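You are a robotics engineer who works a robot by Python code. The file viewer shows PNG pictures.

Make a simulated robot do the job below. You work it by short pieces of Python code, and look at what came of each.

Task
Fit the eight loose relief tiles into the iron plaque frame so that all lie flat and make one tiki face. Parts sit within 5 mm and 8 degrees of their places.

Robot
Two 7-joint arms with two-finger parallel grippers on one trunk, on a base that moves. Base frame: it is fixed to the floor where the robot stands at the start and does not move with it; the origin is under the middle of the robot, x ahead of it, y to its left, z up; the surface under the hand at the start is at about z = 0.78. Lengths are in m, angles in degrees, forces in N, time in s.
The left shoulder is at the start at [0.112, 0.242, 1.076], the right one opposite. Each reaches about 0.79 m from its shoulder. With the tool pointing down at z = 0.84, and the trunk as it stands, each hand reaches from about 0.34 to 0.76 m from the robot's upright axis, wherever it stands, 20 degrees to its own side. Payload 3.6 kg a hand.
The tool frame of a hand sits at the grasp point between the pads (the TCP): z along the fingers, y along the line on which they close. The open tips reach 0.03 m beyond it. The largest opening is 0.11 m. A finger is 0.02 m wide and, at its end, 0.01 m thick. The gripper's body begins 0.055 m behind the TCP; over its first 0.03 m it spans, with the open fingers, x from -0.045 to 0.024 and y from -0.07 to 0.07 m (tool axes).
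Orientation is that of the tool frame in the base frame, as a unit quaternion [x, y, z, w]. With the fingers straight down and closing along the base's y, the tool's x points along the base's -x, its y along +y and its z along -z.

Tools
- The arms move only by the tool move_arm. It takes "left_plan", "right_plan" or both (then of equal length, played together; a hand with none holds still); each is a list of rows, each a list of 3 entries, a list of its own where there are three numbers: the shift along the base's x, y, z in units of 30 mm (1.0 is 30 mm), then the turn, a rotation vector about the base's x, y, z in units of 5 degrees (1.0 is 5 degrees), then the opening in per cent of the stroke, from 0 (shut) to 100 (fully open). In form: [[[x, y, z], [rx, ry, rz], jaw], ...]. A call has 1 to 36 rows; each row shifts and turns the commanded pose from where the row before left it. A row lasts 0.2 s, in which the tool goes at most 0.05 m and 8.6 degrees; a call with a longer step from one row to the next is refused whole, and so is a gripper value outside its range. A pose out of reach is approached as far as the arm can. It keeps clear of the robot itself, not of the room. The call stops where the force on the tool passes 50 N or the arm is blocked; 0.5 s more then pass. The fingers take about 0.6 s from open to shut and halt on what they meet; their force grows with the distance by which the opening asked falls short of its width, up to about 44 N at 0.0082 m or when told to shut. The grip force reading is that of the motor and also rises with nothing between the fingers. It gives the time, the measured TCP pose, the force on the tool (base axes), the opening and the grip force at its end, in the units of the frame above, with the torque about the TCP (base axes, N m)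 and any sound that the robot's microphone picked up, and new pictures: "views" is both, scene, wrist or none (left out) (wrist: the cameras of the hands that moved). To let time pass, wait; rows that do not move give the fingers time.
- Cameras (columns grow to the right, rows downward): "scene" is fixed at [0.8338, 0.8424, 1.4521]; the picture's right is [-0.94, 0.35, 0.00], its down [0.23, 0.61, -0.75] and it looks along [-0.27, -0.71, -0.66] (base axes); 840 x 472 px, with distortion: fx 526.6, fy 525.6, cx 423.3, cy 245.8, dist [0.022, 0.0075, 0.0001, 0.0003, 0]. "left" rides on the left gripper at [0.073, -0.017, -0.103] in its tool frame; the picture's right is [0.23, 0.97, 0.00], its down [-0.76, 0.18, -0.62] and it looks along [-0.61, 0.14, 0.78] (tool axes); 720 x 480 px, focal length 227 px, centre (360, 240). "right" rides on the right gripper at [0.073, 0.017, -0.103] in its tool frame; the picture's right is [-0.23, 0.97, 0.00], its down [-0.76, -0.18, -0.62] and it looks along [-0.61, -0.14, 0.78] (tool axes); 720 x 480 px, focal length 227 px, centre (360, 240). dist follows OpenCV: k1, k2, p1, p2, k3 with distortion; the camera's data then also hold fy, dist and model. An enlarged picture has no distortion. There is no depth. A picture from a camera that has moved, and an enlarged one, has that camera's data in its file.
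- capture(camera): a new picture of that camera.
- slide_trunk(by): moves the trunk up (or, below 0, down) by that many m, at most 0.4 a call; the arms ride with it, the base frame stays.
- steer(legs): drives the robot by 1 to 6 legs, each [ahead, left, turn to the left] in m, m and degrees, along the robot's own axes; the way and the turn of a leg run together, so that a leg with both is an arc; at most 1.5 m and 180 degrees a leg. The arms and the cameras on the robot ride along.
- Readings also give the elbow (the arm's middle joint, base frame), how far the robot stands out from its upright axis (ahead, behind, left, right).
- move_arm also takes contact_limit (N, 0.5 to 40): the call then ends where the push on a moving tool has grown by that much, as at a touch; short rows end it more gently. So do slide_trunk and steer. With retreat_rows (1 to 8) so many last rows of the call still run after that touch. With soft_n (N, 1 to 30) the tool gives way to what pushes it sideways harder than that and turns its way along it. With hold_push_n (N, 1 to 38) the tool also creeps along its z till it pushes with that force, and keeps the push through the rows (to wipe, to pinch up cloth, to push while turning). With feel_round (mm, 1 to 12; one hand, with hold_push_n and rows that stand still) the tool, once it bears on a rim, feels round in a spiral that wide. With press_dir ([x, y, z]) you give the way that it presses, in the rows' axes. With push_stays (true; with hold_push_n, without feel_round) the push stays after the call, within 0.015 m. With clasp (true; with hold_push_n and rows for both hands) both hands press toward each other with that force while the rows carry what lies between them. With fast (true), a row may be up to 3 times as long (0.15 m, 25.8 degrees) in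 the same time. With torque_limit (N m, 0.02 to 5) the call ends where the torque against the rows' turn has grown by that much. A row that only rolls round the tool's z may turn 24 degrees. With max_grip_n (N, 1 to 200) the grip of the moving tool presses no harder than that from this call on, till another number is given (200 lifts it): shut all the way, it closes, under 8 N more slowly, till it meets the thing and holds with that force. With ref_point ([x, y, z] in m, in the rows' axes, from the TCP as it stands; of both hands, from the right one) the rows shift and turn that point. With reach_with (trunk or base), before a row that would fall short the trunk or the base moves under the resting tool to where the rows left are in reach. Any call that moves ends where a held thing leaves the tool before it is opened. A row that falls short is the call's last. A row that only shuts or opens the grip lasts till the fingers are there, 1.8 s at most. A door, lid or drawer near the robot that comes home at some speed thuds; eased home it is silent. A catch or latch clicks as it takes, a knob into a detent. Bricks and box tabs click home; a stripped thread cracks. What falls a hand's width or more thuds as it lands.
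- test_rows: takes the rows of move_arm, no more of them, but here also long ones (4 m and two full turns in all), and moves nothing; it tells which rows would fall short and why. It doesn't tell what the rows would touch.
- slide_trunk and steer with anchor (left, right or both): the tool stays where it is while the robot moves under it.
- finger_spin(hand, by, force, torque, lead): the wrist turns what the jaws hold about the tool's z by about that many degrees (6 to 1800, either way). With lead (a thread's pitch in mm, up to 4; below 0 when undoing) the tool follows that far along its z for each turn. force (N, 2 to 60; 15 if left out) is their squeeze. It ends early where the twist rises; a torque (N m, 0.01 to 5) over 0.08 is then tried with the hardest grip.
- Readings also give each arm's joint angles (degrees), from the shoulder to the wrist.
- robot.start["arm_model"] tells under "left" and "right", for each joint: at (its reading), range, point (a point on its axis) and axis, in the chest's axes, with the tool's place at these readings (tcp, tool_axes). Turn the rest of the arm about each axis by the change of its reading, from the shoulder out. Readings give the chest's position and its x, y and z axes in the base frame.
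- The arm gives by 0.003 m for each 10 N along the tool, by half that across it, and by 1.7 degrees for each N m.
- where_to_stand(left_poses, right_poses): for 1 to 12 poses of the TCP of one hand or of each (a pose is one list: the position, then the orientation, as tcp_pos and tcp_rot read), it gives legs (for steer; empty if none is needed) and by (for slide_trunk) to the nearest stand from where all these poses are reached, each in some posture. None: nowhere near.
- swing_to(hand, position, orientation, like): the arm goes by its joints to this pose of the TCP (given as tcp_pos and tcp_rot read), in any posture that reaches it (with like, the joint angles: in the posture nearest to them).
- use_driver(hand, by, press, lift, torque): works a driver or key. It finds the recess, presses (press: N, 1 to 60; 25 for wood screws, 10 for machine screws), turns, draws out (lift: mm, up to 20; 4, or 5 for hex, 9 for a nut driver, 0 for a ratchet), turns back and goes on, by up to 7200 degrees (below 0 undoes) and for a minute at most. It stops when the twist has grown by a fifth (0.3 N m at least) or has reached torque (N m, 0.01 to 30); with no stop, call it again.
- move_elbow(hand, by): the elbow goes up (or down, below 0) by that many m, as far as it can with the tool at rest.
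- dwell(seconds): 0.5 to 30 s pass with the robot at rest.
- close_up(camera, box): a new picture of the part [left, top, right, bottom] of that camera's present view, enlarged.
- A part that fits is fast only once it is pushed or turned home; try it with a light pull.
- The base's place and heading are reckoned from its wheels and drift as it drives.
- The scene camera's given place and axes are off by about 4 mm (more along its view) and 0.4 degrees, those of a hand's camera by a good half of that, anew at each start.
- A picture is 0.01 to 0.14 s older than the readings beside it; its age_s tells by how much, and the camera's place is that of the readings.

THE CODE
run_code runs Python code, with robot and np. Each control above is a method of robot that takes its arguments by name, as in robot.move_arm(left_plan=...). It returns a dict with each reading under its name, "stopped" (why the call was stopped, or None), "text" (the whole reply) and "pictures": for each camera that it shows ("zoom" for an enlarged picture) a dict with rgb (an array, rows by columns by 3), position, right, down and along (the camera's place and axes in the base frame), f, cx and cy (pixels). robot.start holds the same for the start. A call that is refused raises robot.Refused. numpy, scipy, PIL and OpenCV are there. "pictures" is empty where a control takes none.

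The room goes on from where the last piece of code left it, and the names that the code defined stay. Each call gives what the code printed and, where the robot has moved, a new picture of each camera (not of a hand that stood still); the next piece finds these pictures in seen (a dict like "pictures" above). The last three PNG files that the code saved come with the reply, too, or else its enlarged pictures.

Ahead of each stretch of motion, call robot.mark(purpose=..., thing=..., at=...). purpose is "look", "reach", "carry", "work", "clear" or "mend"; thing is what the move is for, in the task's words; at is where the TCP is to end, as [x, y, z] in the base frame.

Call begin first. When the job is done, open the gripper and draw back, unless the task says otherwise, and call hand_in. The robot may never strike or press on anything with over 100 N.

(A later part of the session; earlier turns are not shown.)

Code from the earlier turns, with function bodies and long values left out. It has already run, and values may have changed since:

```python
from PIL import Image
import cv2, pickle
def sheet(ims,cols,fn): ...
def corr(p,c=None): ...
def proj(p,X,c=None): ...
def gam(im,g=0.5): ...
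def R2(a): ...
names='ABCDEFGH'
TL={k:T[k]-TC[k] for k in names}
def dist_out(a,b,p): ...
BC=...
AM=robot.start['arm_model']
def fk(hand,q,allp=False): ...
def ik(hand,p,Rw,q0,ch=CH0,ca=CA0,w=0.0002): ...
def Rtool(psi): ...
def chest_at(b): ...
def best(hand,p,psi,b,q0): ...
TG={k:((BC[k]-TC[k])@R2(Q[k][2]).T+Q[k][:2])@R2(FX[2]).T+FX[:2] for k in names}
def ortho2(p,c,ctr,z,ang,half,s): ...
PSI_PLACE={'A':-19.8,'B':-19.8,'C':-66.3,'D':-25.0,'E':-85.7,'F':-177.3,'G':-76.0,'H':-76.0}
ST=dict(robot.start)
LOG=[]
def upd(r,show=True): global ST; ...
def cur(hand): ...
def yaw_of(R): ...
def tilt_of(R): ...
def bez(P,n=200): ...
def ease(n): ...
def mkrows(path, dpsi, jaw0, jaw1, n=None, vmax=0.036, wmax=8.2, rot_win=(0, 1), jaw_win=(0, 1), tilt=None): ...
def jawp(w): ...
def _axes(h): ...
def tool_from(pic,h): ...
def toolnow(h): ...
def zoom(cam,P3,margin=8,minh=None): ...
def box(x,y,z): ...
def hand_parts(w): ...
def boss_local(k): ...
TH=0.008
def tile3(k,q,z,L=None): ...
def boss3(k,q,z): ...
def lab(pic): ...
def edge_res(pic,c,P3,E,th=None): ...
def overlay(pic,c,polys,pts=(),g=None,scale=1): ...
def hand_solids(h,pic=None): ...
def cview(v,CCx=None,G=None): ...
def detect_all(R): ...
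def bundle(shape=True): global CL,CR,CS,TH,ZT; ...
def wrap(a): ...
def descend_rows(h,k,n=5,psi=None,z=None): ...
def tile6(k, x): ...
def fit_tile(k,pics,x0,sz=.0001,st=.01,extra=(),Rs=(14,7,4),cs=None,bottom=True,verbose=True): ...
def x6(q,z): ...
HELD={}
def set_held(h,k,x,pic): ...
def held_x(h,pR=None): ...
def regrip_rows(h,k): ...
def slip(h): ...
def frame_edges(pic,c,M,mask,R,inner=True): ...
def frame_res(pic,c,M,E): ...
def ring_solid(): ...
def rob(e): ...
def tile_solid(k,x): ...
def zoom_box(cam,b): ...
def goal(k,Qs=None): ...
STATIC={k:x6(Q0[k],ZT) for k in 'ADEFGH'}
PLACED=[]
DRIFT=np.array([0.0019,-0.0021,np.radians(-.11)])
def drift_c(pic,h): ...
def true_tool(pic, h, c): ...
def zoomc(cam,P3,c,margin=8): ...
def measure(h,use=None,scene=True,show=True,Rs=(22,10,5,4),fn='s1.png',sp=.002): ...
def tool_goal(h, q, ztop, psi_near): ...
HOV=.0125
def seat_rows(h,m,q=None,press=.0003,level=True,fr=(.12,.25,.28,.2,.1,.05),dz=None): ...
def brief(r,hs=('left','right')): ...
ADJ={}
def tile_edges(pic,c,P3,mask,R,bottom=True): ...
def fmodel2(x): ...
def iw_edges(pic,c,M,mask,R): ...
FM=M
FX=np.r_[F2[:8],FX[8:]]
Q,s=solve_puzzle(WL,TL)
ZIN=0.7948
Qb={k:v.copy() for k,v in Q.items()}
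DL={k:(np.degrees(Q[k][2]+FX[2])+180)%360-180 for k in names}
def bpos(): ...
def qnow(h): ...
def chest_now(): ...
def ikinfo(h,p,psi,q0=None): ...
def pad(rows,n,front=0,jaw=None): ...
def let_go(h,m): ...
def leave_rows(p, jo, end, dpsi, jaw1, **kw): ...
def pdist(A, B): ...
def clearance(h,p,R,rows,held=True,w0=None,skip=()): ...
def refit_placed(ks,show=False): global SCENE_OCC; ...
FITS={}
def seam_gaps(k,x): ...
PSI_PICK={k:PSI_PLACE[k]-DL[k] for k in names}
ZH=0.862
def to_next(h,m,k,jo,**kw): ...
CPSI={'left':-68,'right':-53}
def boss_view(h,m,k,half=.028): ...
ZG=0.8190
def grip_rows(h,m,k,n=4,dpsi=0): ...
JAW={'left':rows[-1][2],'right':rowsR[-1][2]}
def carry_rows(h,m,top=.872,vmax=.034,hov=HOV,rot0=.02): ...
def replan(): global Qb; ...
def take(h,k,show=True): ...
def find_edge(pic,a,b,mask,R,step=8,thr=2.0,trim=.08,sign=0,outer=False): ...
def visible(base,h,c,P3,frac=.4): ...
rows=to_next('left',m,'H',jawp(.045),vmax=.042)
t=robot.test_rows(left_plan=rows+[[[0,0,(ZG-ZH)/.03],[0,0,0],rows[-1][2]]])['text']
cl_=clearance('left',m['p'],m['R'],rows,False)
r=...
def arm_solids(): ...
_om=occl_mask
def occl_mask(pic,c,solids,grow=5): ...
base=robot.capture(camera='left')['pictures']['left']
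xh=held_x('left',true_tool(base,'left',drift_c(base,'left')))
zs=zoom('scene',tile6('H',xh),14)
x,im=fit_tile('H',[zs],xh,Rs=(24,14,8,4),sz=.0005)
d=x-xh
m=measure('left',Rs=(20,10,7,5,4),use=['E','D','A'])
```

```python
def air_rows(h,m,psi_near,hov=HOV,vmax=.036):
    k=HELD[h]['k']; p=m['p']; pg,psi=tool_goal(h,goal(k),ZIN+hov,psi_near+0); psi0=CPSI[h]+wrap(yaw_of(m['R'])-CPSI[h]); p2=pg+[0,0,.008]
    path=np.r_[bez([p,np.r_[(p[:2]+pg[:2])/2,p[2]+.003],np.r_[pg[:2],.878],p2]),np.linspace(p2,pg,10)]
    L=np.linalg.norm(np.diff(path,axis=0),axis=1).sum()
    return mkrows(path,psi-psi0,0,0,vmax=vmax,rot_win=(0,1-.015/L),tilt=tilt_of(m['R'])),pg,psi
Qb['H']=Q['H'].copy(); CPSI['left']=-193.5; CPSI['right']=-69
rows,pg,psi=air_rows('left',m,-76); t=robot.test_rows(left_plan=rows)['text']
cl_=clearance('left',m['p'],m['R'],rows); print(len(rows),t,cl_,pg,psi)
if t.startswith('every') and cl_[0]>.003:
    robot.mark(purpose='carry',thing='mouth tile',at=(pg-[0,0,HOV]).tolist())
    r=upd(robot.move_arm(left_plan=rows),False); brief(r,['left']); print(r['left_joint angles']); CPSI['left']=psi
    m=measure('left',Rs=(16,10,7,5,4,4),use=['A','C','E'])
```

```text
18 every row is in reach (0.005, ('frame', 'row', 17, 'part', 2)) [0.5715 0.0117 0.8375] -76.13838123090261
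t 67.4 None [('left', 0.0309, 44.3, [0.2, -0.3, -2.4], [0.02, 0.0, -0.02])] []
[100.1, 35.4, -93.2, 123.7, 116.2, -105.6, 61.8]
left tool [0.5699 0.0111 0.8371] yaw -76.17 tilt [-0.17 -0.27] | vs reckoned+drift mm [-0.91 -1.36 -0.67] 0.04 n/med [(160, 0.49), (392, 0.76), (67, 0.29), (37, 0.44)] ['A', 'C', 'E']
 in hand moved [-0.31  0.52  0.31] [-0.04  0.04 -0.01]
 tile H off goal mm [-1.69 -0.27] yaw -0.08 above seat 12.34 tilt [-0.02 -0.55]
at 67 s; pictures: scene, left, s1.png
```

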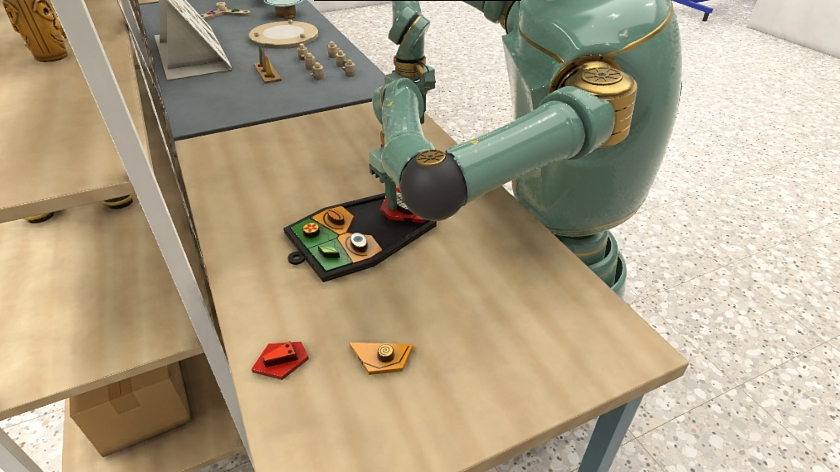

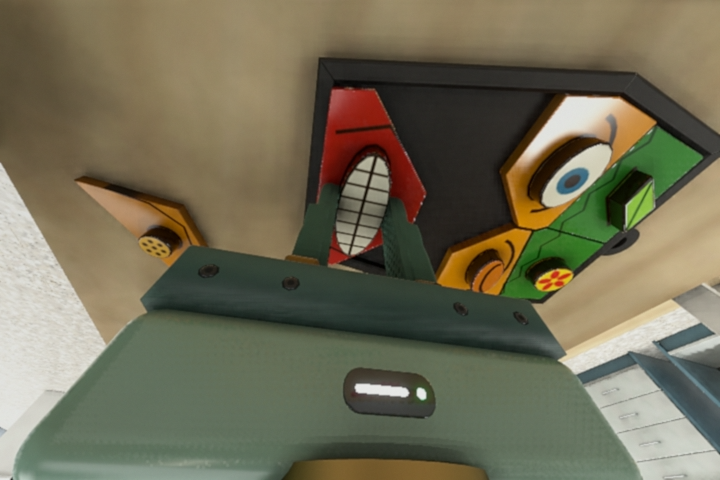

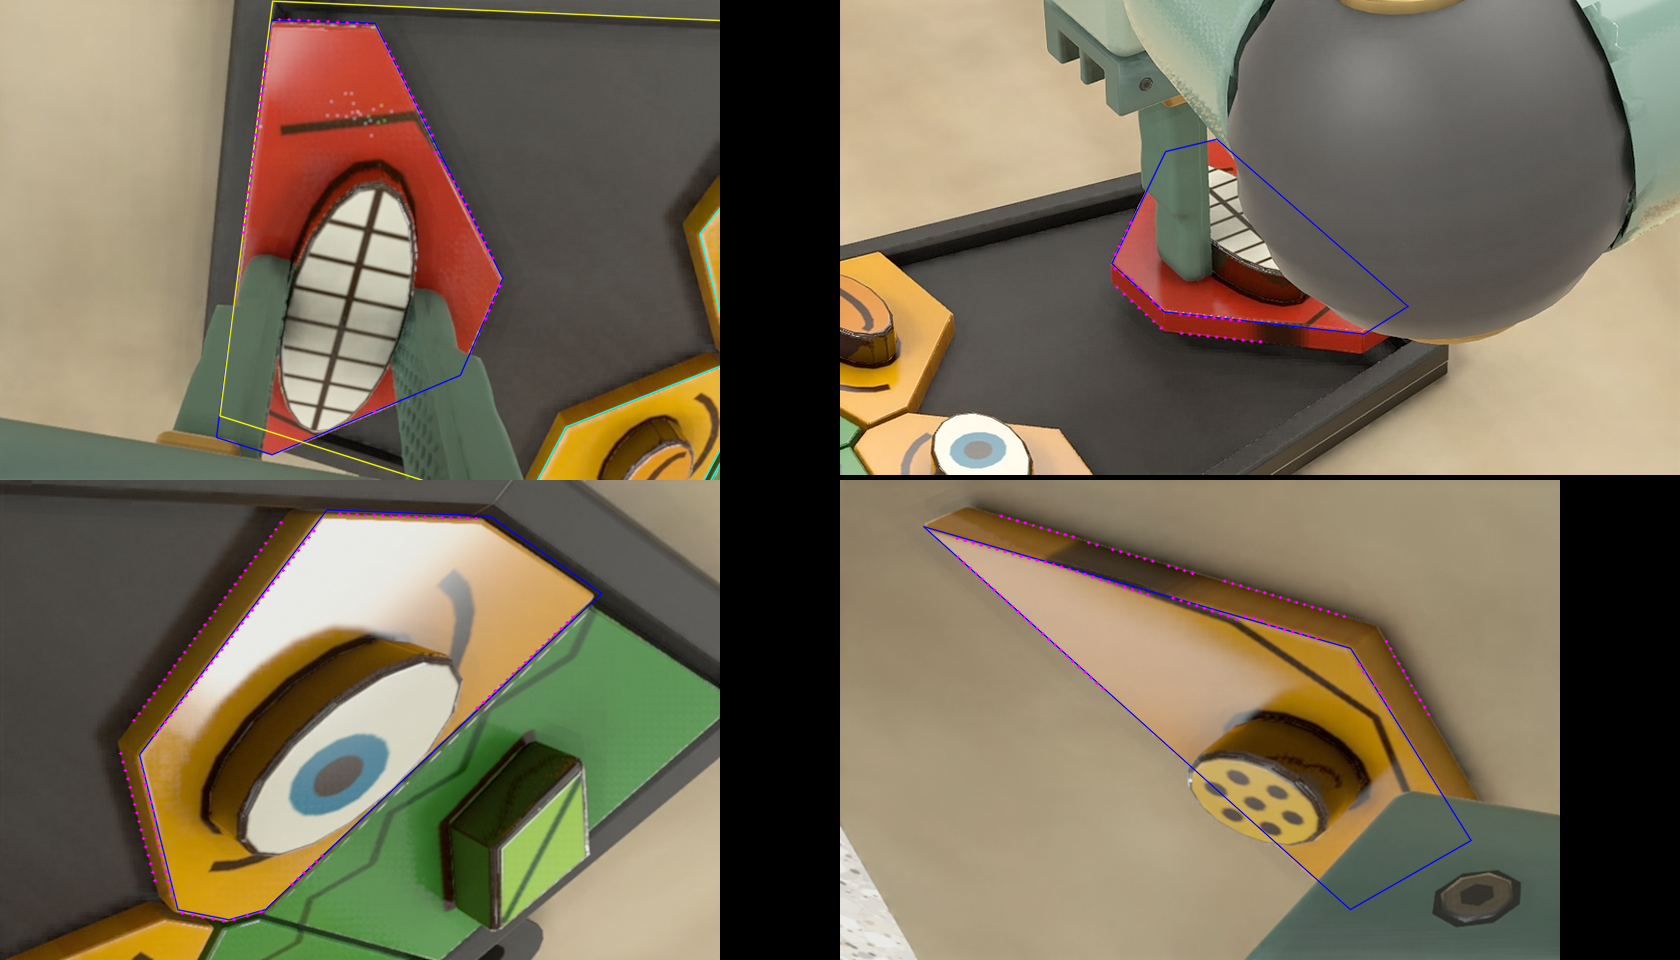

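```python
m1=m; m2=measure('left',Rs=(16,10,7,5,4,4),use=[],show=False); m3=measure('left',Rs=(16,10,7,5,4,4),use=['A','C'],show=False)
xs=np.array([m1['x'],m2['x'],m3['x']]); print(np.ptp(xs,axis=0)[[0,1,3]]*1000)
if np.ptp(xs,axis=0)[:2].max()<.0008:
    m=m3; g=goal('H')+np.r_[R2(FX[2])@[.0001,0],0]
    rows=seat_rows('left',m,q=g,press=.0001,fr=(.05,.17,.3,.26,.15,.07))
    r=upd(robot.move_arm(left_plan=rows,contact_limit=6),False); brief(r,['left'])
    m=measure('left',Rs=(16,10,7,5,4,4),use=['A','C']); seam_gaps('H',m['x'])
```

```text
left tool [0.5698 0.0106 0.8376] yaw -76.15 tilt [ 0.05 -0.05] | vs reckoned+drift mm [-1.03 -1.8  -0.18] 0.07 n/med [(163, 0.23), (67, 0.38), (37, 0.7)] []
 in hand moved [ 0.07  0.05 -0.4 ] [ 0.14 -0.3   0.16]
 tile H off goal mm [-1.85 -0.54] yaw 0.09 above seat 12.43 tilt [-0.1  -0.16]
left tool [0.5696 0.0109 0.837 ] yaw -76.14 tilt [-0.15 -0.34] | vs reckoned+drift mm [-1.25 -1.56 -0.72] 0.08 n/med [(160, 0.49), (254, 0.54), (67, 0.33), (36, 0.53)] ['A', 'C']
 in hand moved [-0.03 -0.02  0.36] [-0.07  0.05  0.  ]
 tile H off goal mm [-1.95 -0.43] yaw 0.03 above seat 12.26 tilt [-0.26 -0.45]
[0.2603 0.2728 0.166 ]
t 69.1 stopped in row 6 (left hand): the force on the tool changed by as much as was asked; the commanded pose now lies on the row's line, as far along as the tool got [('left', 0.0309, 44.0, [-0.4, 2.8, -2.6], [0.16, -0.02, -0.07])] []
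left tool [0.5719 0.0114 0.8284] yaw -76.27 tilt [0.46 0.17] | vs reckoned+drift mm [-1.39 -0.22 -1.71] 0.08 n/med [(156, 0.39), (244, 0.6), (66, 0.47), (37, 1.0)] ['A', 'C']
 in hand moved [ 0.18 -0.46 -0.29] [ 0.39 -0.46  0.08]
 tile H off goal mm [ 0.29 -0.  ] yaw 0.28 above seat 3.38 tilt [-0.1   0.14]
 gaps [('wall0', [1.2, 0.8]), ('wall1', [1.0, 0.7]), ('wall5', [0.8, 0.6]), ('G?', [1.6, 1.5]), ('F?', [2.1, 1.7]), ('A?', [1.5, 1.1])]
at 69 s; pictures: scene, left, s1.png
```

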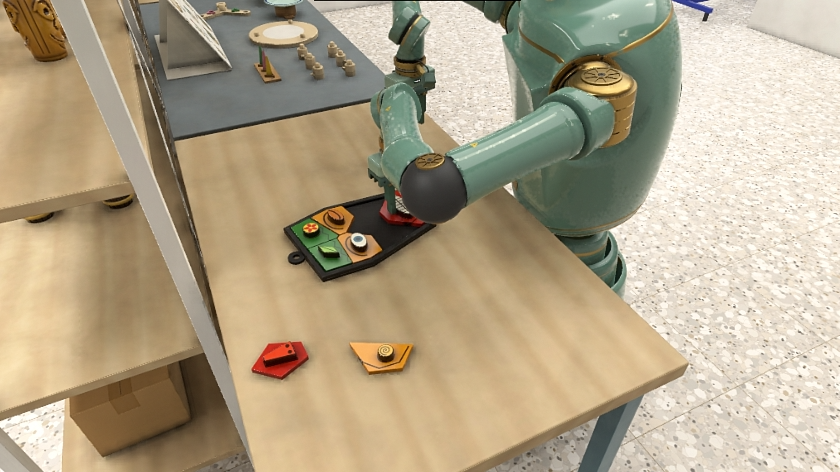

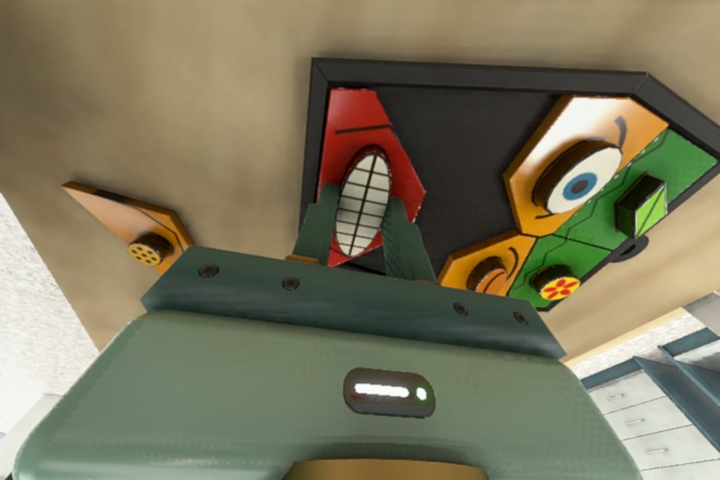

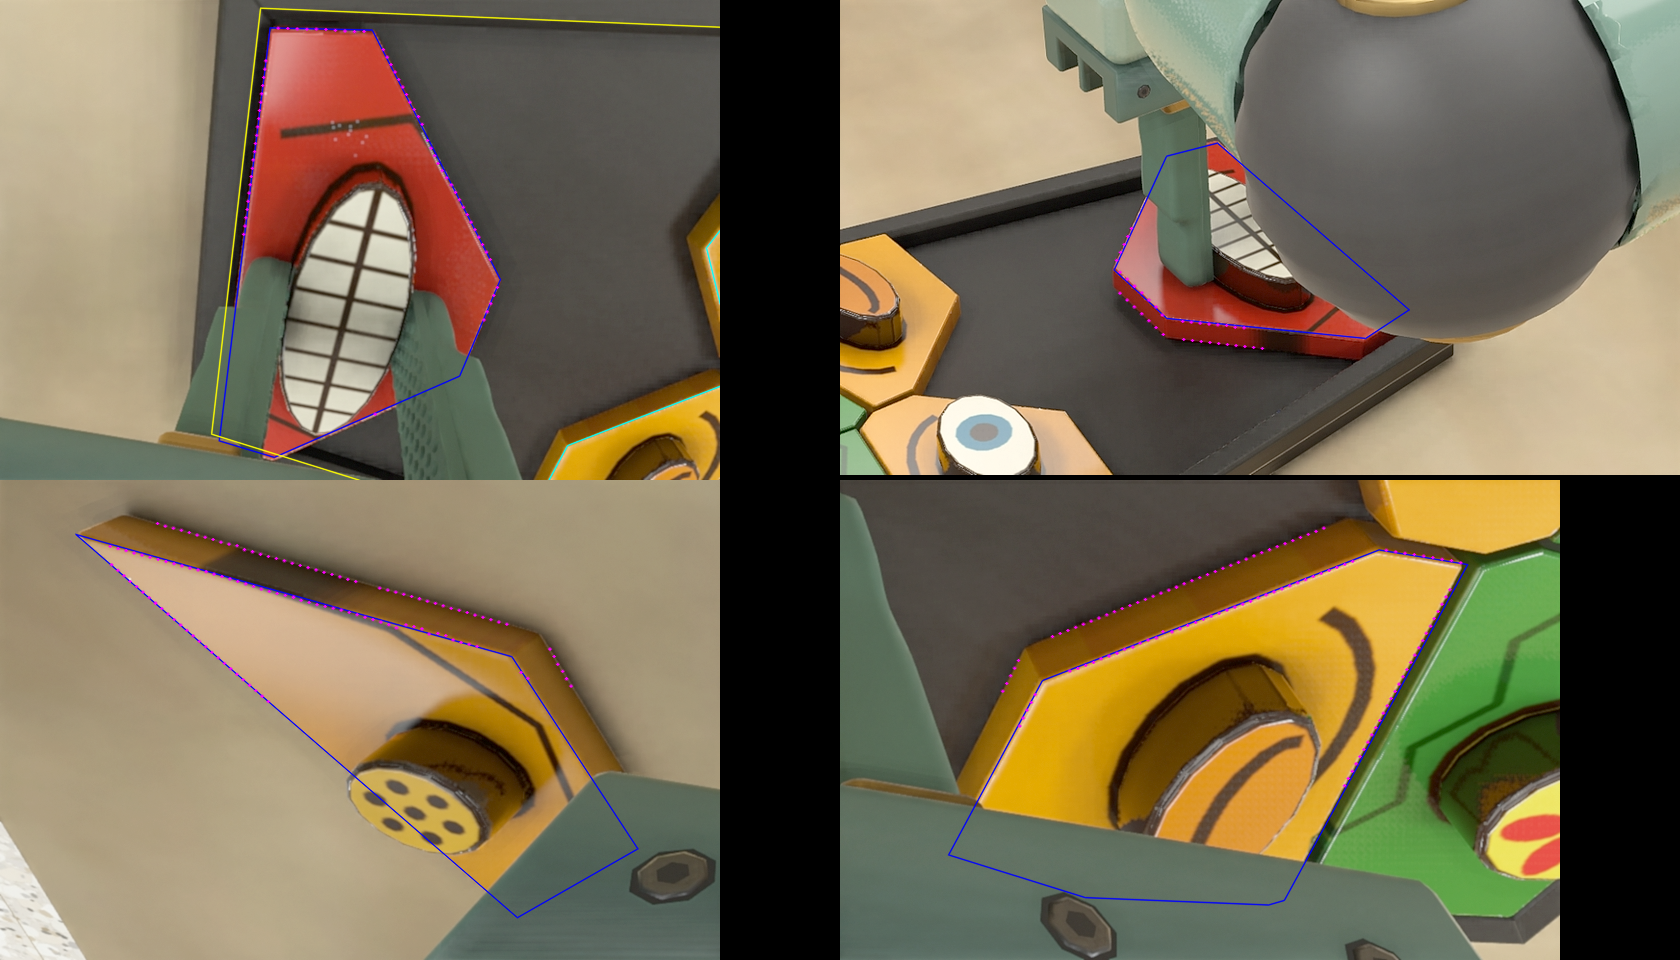

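```python
c=m['c']; x=m['x']; P=tile6('H',x)
print(LOG[-1]['text'])
za=zoomc('left',P[[3,4]],c,10); zb=zoomc('left',P[[1,2]],c,10); zt=zoomc('left',P,c,10); zs=zoom('scene',P)
ims=[overlay(z,c,[(P,(0,0,255)),(FM['ti'],(255,255,0)),(FM['if'],(0,255,0))],g=.6) for z in(za,zb)]+[gam(za['rgb'],.55),gam(zb['rgb'],.55)]
sheet(ims,2,'s1.png')
Image.fromarray(cv2.resize(gam(zs['rgb'],.6)[100:420,240:660],None,fx=3.5,fy=3.5,interpolation=cv2.INTER_CUBIC)).save('s2.png')
```

```text
clock: 69.1
left_tcp_pos: [0.5716, 0.0132, 0.8293]
left_tcp_rot: [0.617, 0.787, 0.002, -0.005]
left_ft_force: [-0.4, 2.8, -2.6]
left_wrist_torque: [0.16, -0.02, -0.07]
left_grip_width: 0.0309
left_grip_force: 44.0
left_joint angles: [99.1, 35.2, -93.7, 122.5, 115.5, -105.4, 60.7]
left_elbow: [0.6119, 0.3, 1.041]
right_tcp_pos: [0.4668, -0.2196, 0.8802]
right_tcp_rot: [0.565, 0.825, 0.001, 0.001]
right_ft_force: [-0.8, 1.0, 0.7]
right_wrist_torque: [-0.03, -0.01, 0.03]
right_grip_width: 0.0483
right_grip_force: 0.2
right_joint angles: [122.1, 40.1, -108.1, 134.0, -112.4, 90.7, -62.7]
right_elbow: [0.3637, -0.4853, 1.1378]
left joints allow a turn about the tool's z of: [260.0, -120.0]
trunk travel left (down, up): [-0.19, 0.573]
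robot x, y, heading: [0.132, 0.0183, -16.2]
stands out: [0.485, 0.296, 0.459, 0.49]
chest position: [0.2256, -0.0061, 1.078]
chest axes: [[0.9275, -0.2652, -0.2636], [0.2748, 0.9615, -0.0004], [0.2535, -0.0721, 0.9646]]
stopped in row 6 (left hand): the force on the tool changed by as much as was asked; the commanded pose now lies on the row's line, as far along as the tool got
at 69 s; pictures: s1.png, s2.png
```

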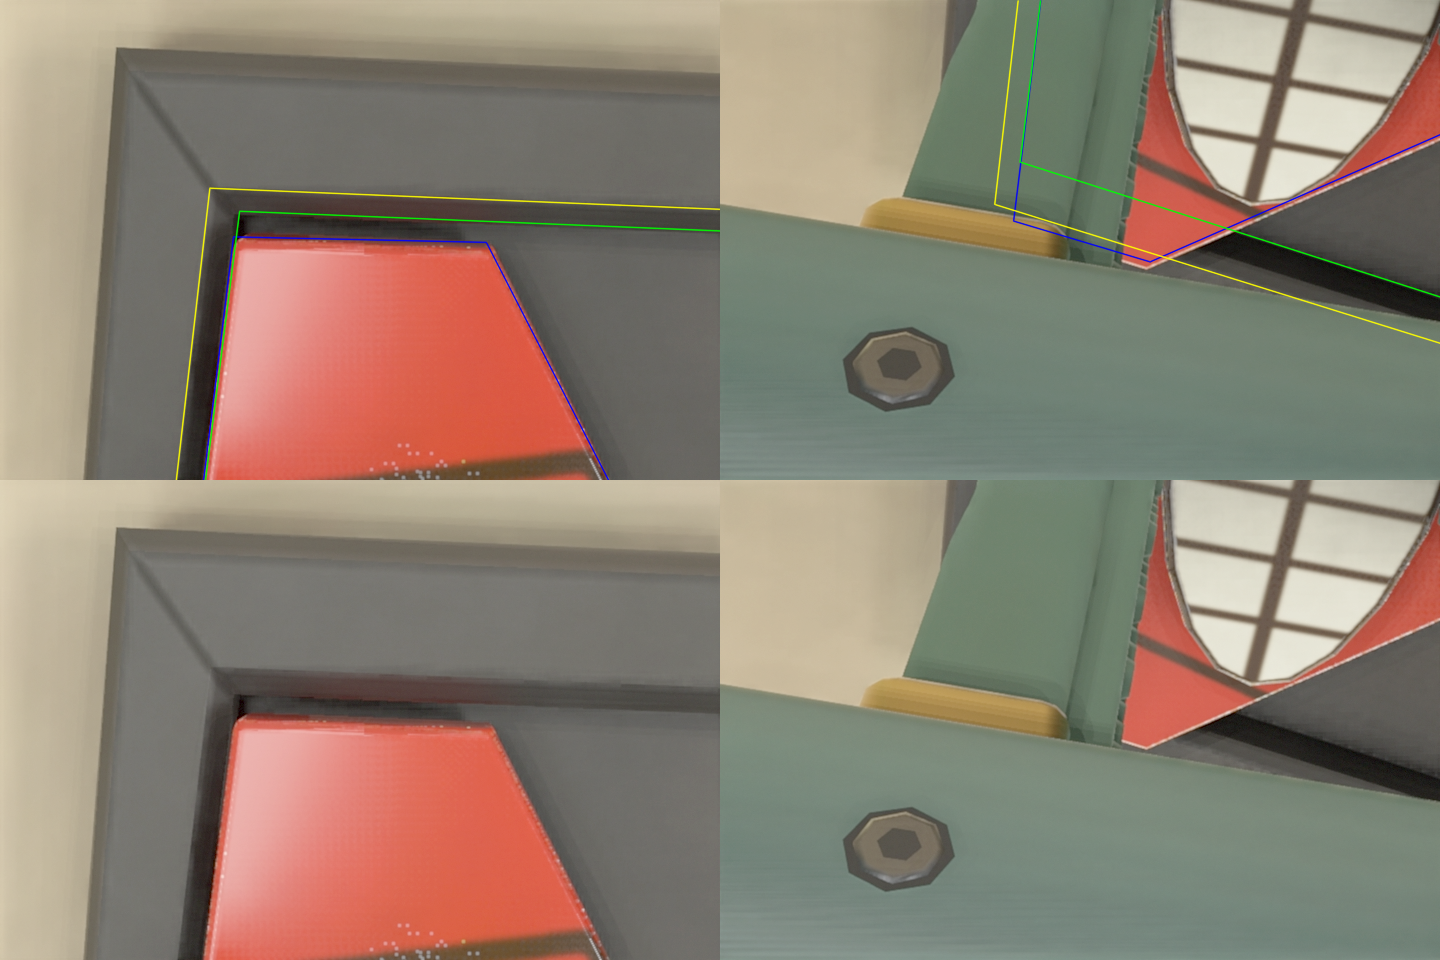

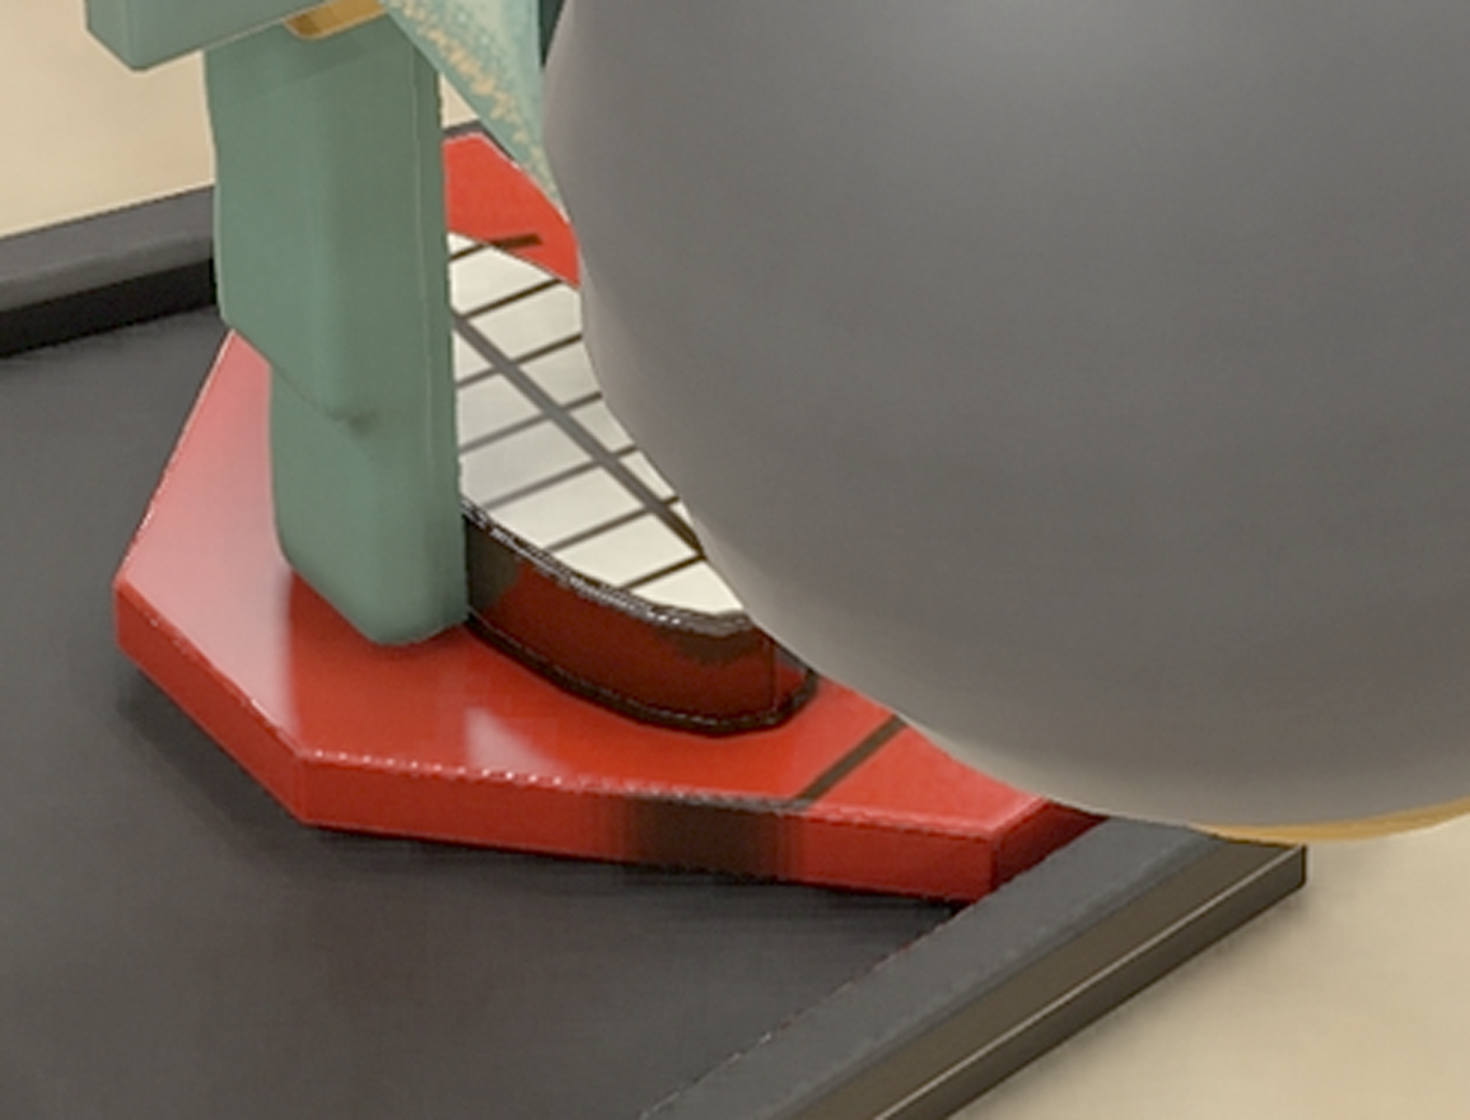

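```python
lat=R2(FX[2])@[-.0001,.0010]; dz=-.0034
rows=[[[lat[0]*l/.03,lat[1]*l/.03,dz*f/.03],[0,0,0],0] for l,f in((.8,.1),(.2,.4),(0,.35),(0,.15))]
r=upd(robot.move_arm(left_plan=rows,contact_limit=7),False); brief(r,['left'])
def tile_edges_side(pic,c,P3,mask,R,bottom=True):
    # where the side is seen edge-on, its outline is the lower edge
    _,t=corr(pic,c); n=len(P3); E=[]; uv=proj(pic,P3,c); ub=proj(pic,P3-[0,0,TH],c)
    for i in range(n):
        j=(i+1)%n; facing=dist_out(P3[i,:2],P3[j,:2],t[:2])>0
        sep=abs(dist_out(uv[i],uv[j],(ub[i]+ub[j])/2))
        if not facing or sep<=2.5: E.append((i,0,find_edge(pic,uv[i],uv[j],mask,R)))
        elif sep<=9:
            pts=find_edge(pic,(uv[i]+ub[i])/2,(uv[j]+ub[j])/2,mask,R+sep/2); E.append((i,2,pts))
        else:
            Rr=min(R,sep*.45); E.append((i,0,find_edge(pic,uv[i],uv[j],mask,Rr))); E.append((i,1,find_edge(pic,ub[i],ub[j],mask,Rr)))
    return [e for e in E if len(e[2])]
_te=tile_edges_side
def edge_res(pic,c,P3,E,th=None):
    uv=[proj(pic,P3,c),proj(pic,P3-[0,0,TH if th is None else th],c)]; r=[]
    for i,b,pts in E:
        es=[]
        for bb in((0,1) if b==2 else(b,)):
            a=uv[bb][i]; d=uv[bb][(i+1)%len(P3)]-a; d=d/np.linalg.norm(d); es.append((pts-a)@np.array([-d[1],d[0]]))
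        if b==2:   # anywhere between the upper and the lower edge is allowed
            lo,hi=np.minimum(*es),np.maximum(*es); r.append(np.where(lo>0,lo,np.where(hi<0,hi,0))+.1*(lo+hi)/2)
        else: r.append(es[0])
    return np.concatenate(r) if r else np.zeros(0)
def tile_edges(pic,c,P3,mask,R,bottom=True):
    E=_te(pic,c,P3,mask,R,True); ctr=P3.mean(0)
    for k in names:
        if len(TL[k])==len(P3) and np.linalg.norm(ctr[:2]-goal(k)[:2])<.008 and ctr[2]<ZIN+.0085:
            return [e for e in E if e[1]!=1 or (ADJ[k,e[0]]!='wall' and ADJ[k,e[0]] not in PLACED and ADJ[k,e[0]] not in [H['k'] for H in HELD.values()])]
    return E
for _ in range(2): m=measure('left',Rs=(16,10,7,5,4,4),use=['A','C'])
seam_gaps('H',m['x'])
```

```text
t 70.2 None [('left', 0.0309, 43.6, [0.1, 0.0, -0.6], [0.03, -0.01, -0.02])] []
left tool [0.5715 0.0119 0.826 ] yaw -76.18 tilt [0.27 0.22] | vs reckoned+drift mm [-2.27 -0.31 -0.93] 0.03 n/med [(152, 0.41), (235, 0.6), (67, 0.63), (35, 1.06)] ['A', 'C']
 in hand moved [ 0.13 -0.14 -0.02] [ 0.12 -0.34  0.03]
 tile H off goal mm [-0.04  0.2 ] yaw 0.49 above seat 0.89 tilt [-0.63  0.21]
left tool [0.5715 0.0119 0.826 ] yaw -76.18 tilt [0.27 0.21] | vs reckoned+drift mm [-2.27 -0.31 -0.93] 0.03 n/med [(152, 0.4), (241, 0.56), (67, 0.53), (36, 0.71)] ['A', 'C']
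 in hand moved [ 0.04 -0.01  0.09] [ 0.05 -0.3  -0.01]
 tile H off goal mm [-0.    0.18] yaw 0.55 above seat 0.98 tilt [-0.93  0.2 ]
 gaps [('wall0', [1.3, 0.3]), ('wall1', [0.8, 0.4]), ('wall5', [1.0, 0.7]), ('G?', [1.9, 1.7]), ('F?', [2.3, 1.6]), ('A?', [1.9, 1.2])]
at 70 s; pictures: scene, s1.png
```

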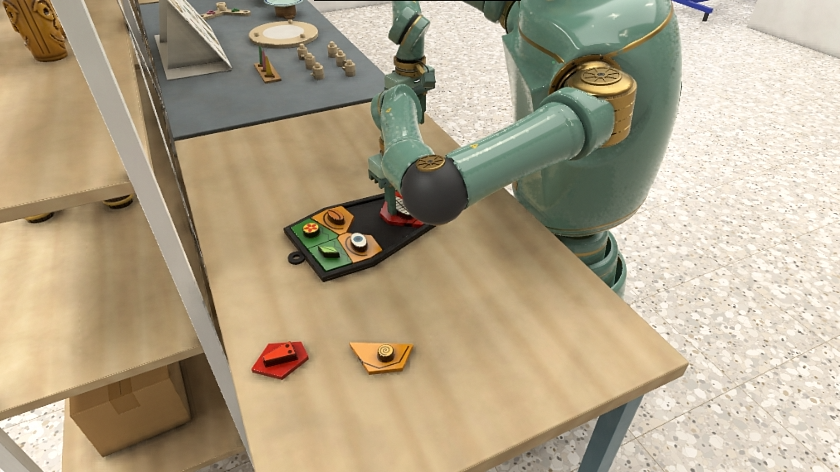

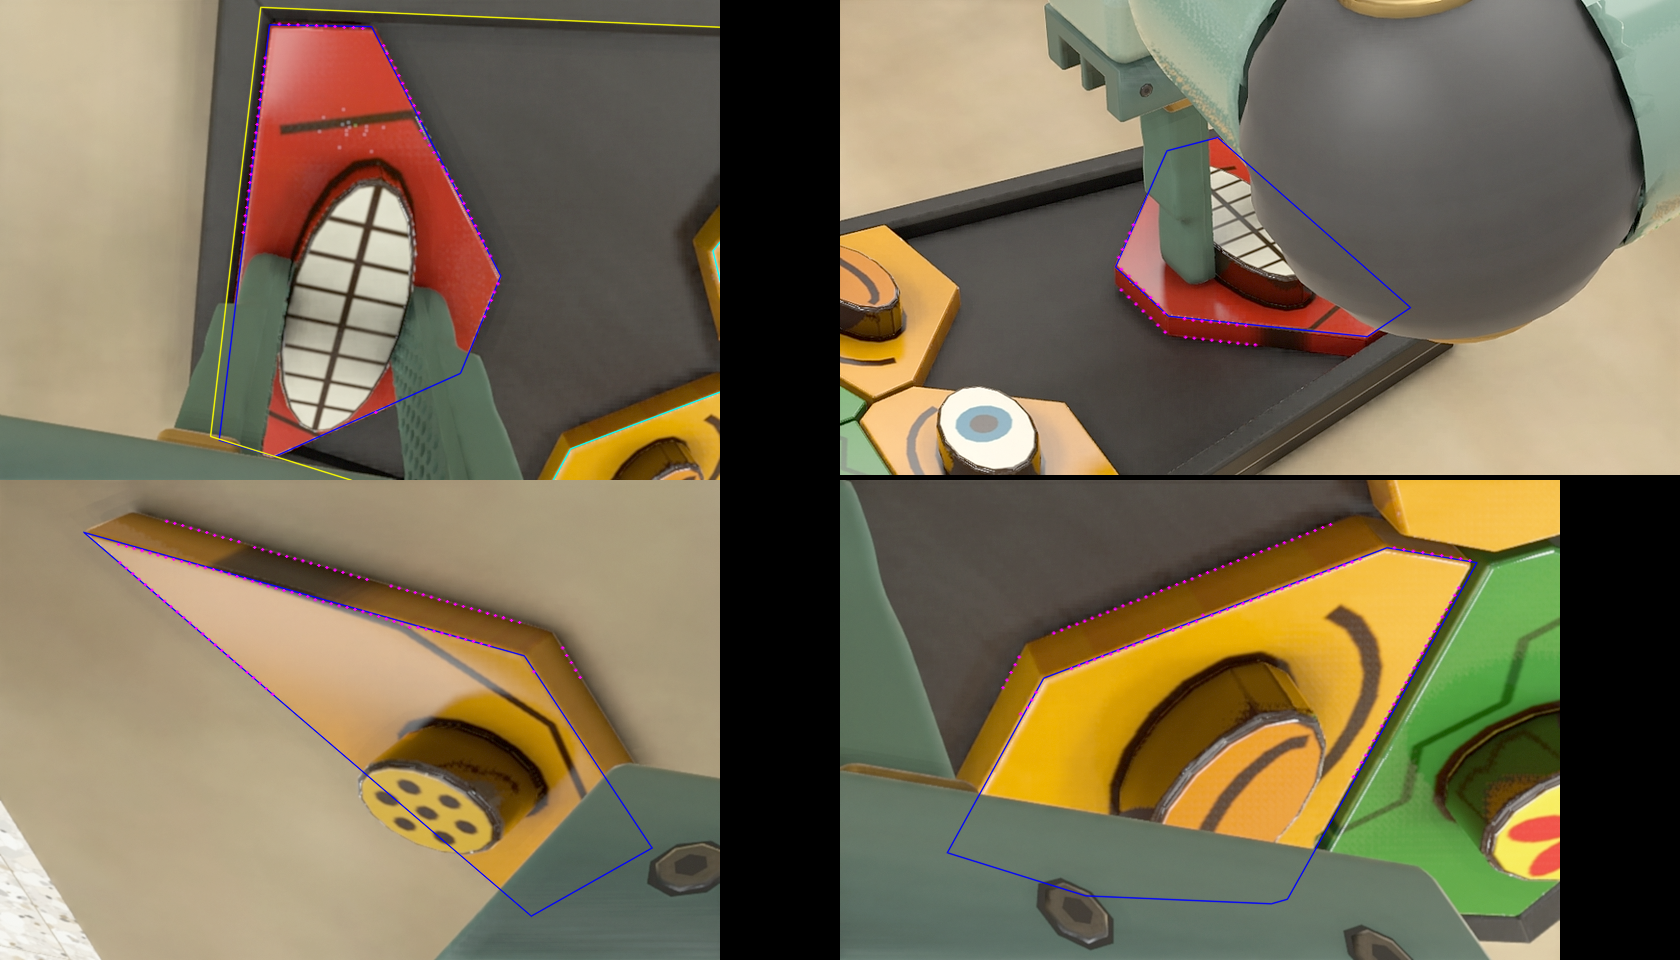

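```python
PSI_PLACE['F']=-87.3; PSI_PICK['F']=PSI_PLACE['F']-DL['F']; CPSI['left']=-76
rowsL=[[[0,0,-.7/30],[0,0,0],0]]+to_next('left',m,'F',jawp(.047),vmax=.042)
rowsL[3][1][0]-=tilt_of(m['R'])[0]/5; rowsL[3][1][1]-=tilt_of(m['R'])[1]/5
baseR=robot.capture(camera='right')['pictures']['right']; pR,RR=true_tool(baseR,'right',drift_c(baseR,'right'))
hv=np.r_[BC['A'],ZH]
rowsR=mkrows(bez([pR,np.r_[hv[:2],pR[2]],hv]),wrap(PSI_PICK['A']-yaw_of(RR)),JAW['right'],JAW['right'],n=8,tilt=tilt_of(RR))
n=len(rowsL); rowsR=pad(rowsR,n,n-8)
t=robot.test_rows(left_plan=rowsL,right_plan=rowsR)['text']
mH=m; let_go('left',m); cl_=clearance('left',m['p'],m['R'],rowsL[1:],False); print(n,t,cl_,PSI_PICK['F'])
if t.startswith('every') and cl_[0]>.003:
    robot.mark(purpose='reach',thing='spiral cheek tile and dotted cheek tile',at=np.r_[BC['F'],ZG].tolist())
    r=upd(robot.move_arm(left_plan=rowsL,right_plan=rowsR),False); brief(r); print(r['left_joint angles'],r['right_joint angles']); CPSI['left']=PSI_PICK['F']; JAW['left']=rowsL[-1][2]
    ml=measure('left',show=False,use=['F','G'],Rs=(16,10,7,5,4)); mr=measure('right',show=False,use=['A'],Rs=(16,10,7,5,4))
    sheet([gam(boss_view('left',ml,'F',.02),.7),gam(boss_view('right',mr,'A',.02),.7)],2,'s1.png')
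```

```text
21 every row is in reach (0.0071, ('Hboss', 'row', 2, 'part', 1)) 44.920840355961516
t 75.7 None [('left', 0.0454, 0.1, [0.0, -0.1, 0.3], [-0.01, -0.03, 0.05]), ('right', 0.0483, 0.0, [0.4, 0.2, 0.8], [-0.01, 0.0, 0.0])] []
[109.3, 82.4, -98.0, 102.0, 122.4, -103.7, 113.1] [115.3, 16.5, -102.4, 132.2, -116.6, 91.2, -37.6]
left tool [0.7131 0.3494 0.8607] yaw 44.91 tilt [-0.38 -0.05] | vs reckoned+drift mm [-0.18  0.8   0.3 ] -0.03 n/med [(365, 0.35)] ['F', 'G']
right tool [ 0.441  -0.1059  0.8616] yaw -70.63 tilt [ 0.15 -0.36] | vs reckoned+drift mm [ 0.78 -0.85 -0.96] 0.14 n/med [(94, 0.24), (160, 0.27)] ['A']
at 76 s; pictures: scene, right, left, s1.png
```

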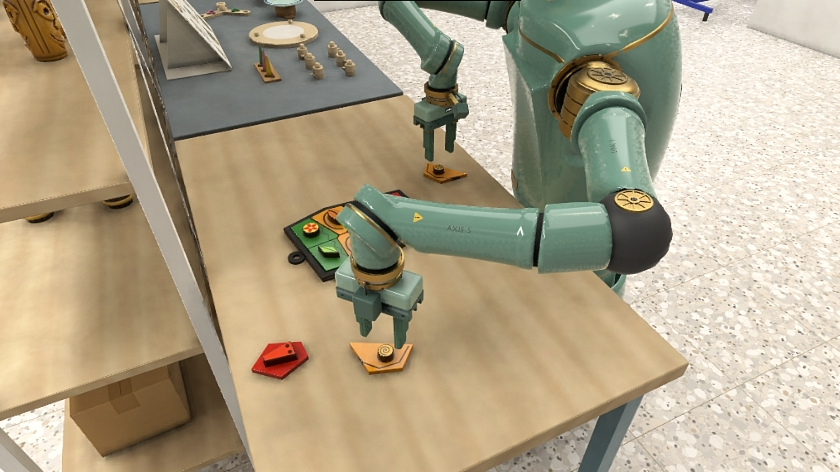

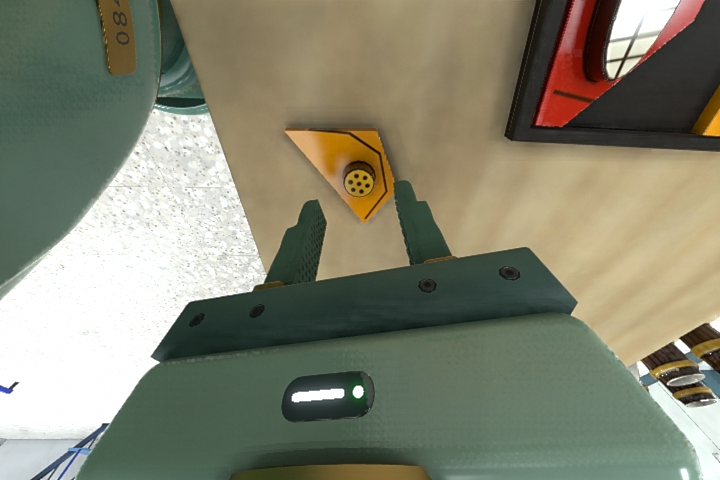

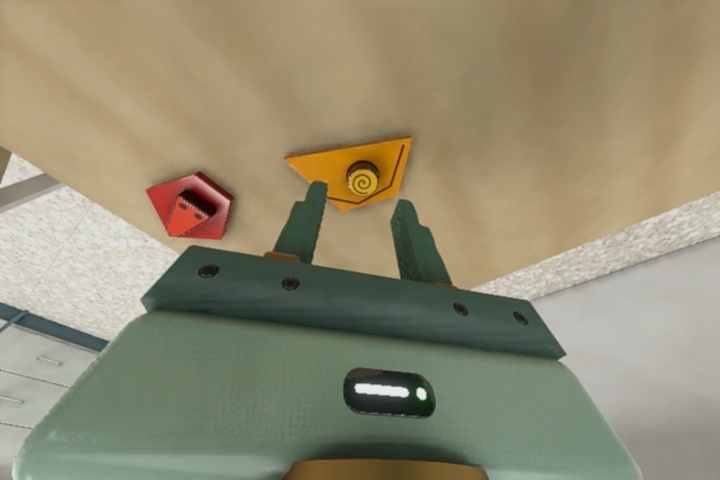

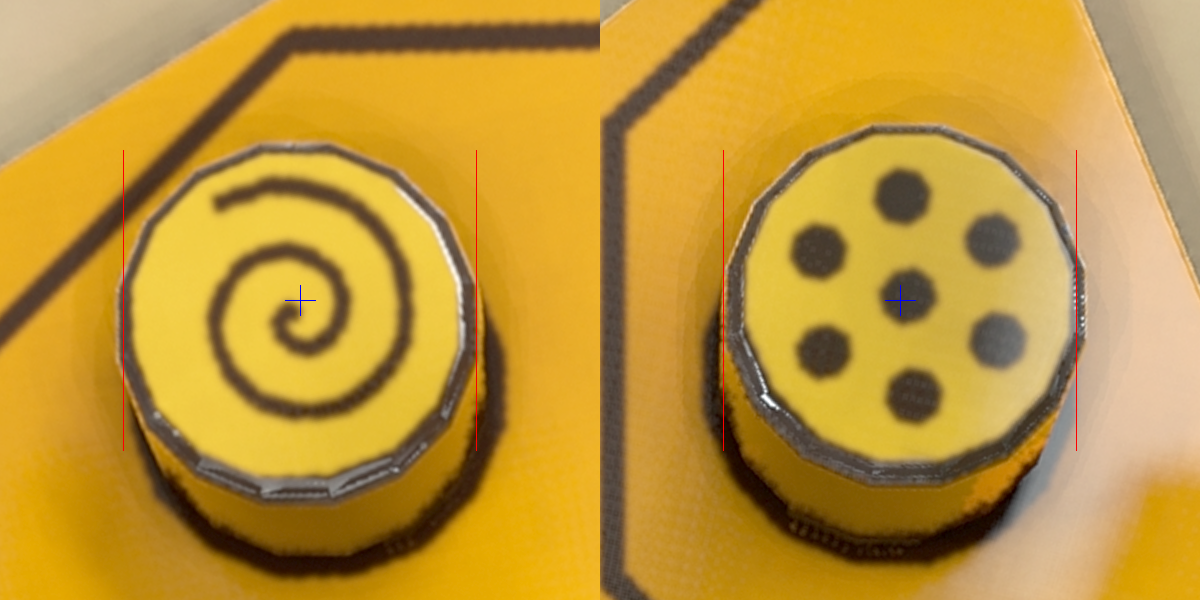

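```python
zH=zoom_box('right',[490,0,720,153])
BC['F']=BC['F']+R2(np.radians(yaw_of(ml['R'])))@[-.001,.0003]; BC['A']=BC['A']+R2(np.radians(yaw_of(mr['R'])))@[.0003,-.00045]
r=upd(robot.move_arm(left_plan=grip_rows('left',ml,'F',n=5),right_plan=grip_rows('right',mr,'A',n=5)),False); brief(r)
ml=take('left','F',False); mr=take('right','A',False)
sheet([ml['im'],mr['im'],gam(zH['rgb'],.6)],2,'s1.png')
```

```text
t 78.1 None [('left', 0.0235, 43.7, [0.2, 1.1, 1.7], [0.0, -0.04, 0.01]), ('right', 0.0237, 43.8, [0.4, 0.5, 1.4], [0.0, -0.09, 0.02])] []
left tool [0.7113 0.3487 0.8193] yaw 45.03 tilt [ 0.03 -0.14] | vs reckoned+drift mm [-1.41  0.82 -1.45] -0.01 n/med [(125, 0.33)] ['G']
 inliers [152, 152, 152, 91, 152, 91, 74, 152, 105]
 taken F shift [-0.03 -0.63 -0.56] 0.00 in tool [-0.0024 -0.0031  0.0317] n 172 0.54
right tool [ 0.4405 -0.1053  0.8197] yaw -71.65 tilt [-0.21  0.32] | vs reckoned+drift mm [-0.36 -0.79  0.03] -0.07 n/med [(92, 0.07)] []
 inliers [87, 96, 87, 91, 71, 46, 91, 69, 71]
 taken A shift [-1.9   0.43  0.74] 0.37 in tool [ 0.0038 -0.0018  0.0308] n 131 0.34
at 78 s; pictures: scene, right, left, s1.png
```

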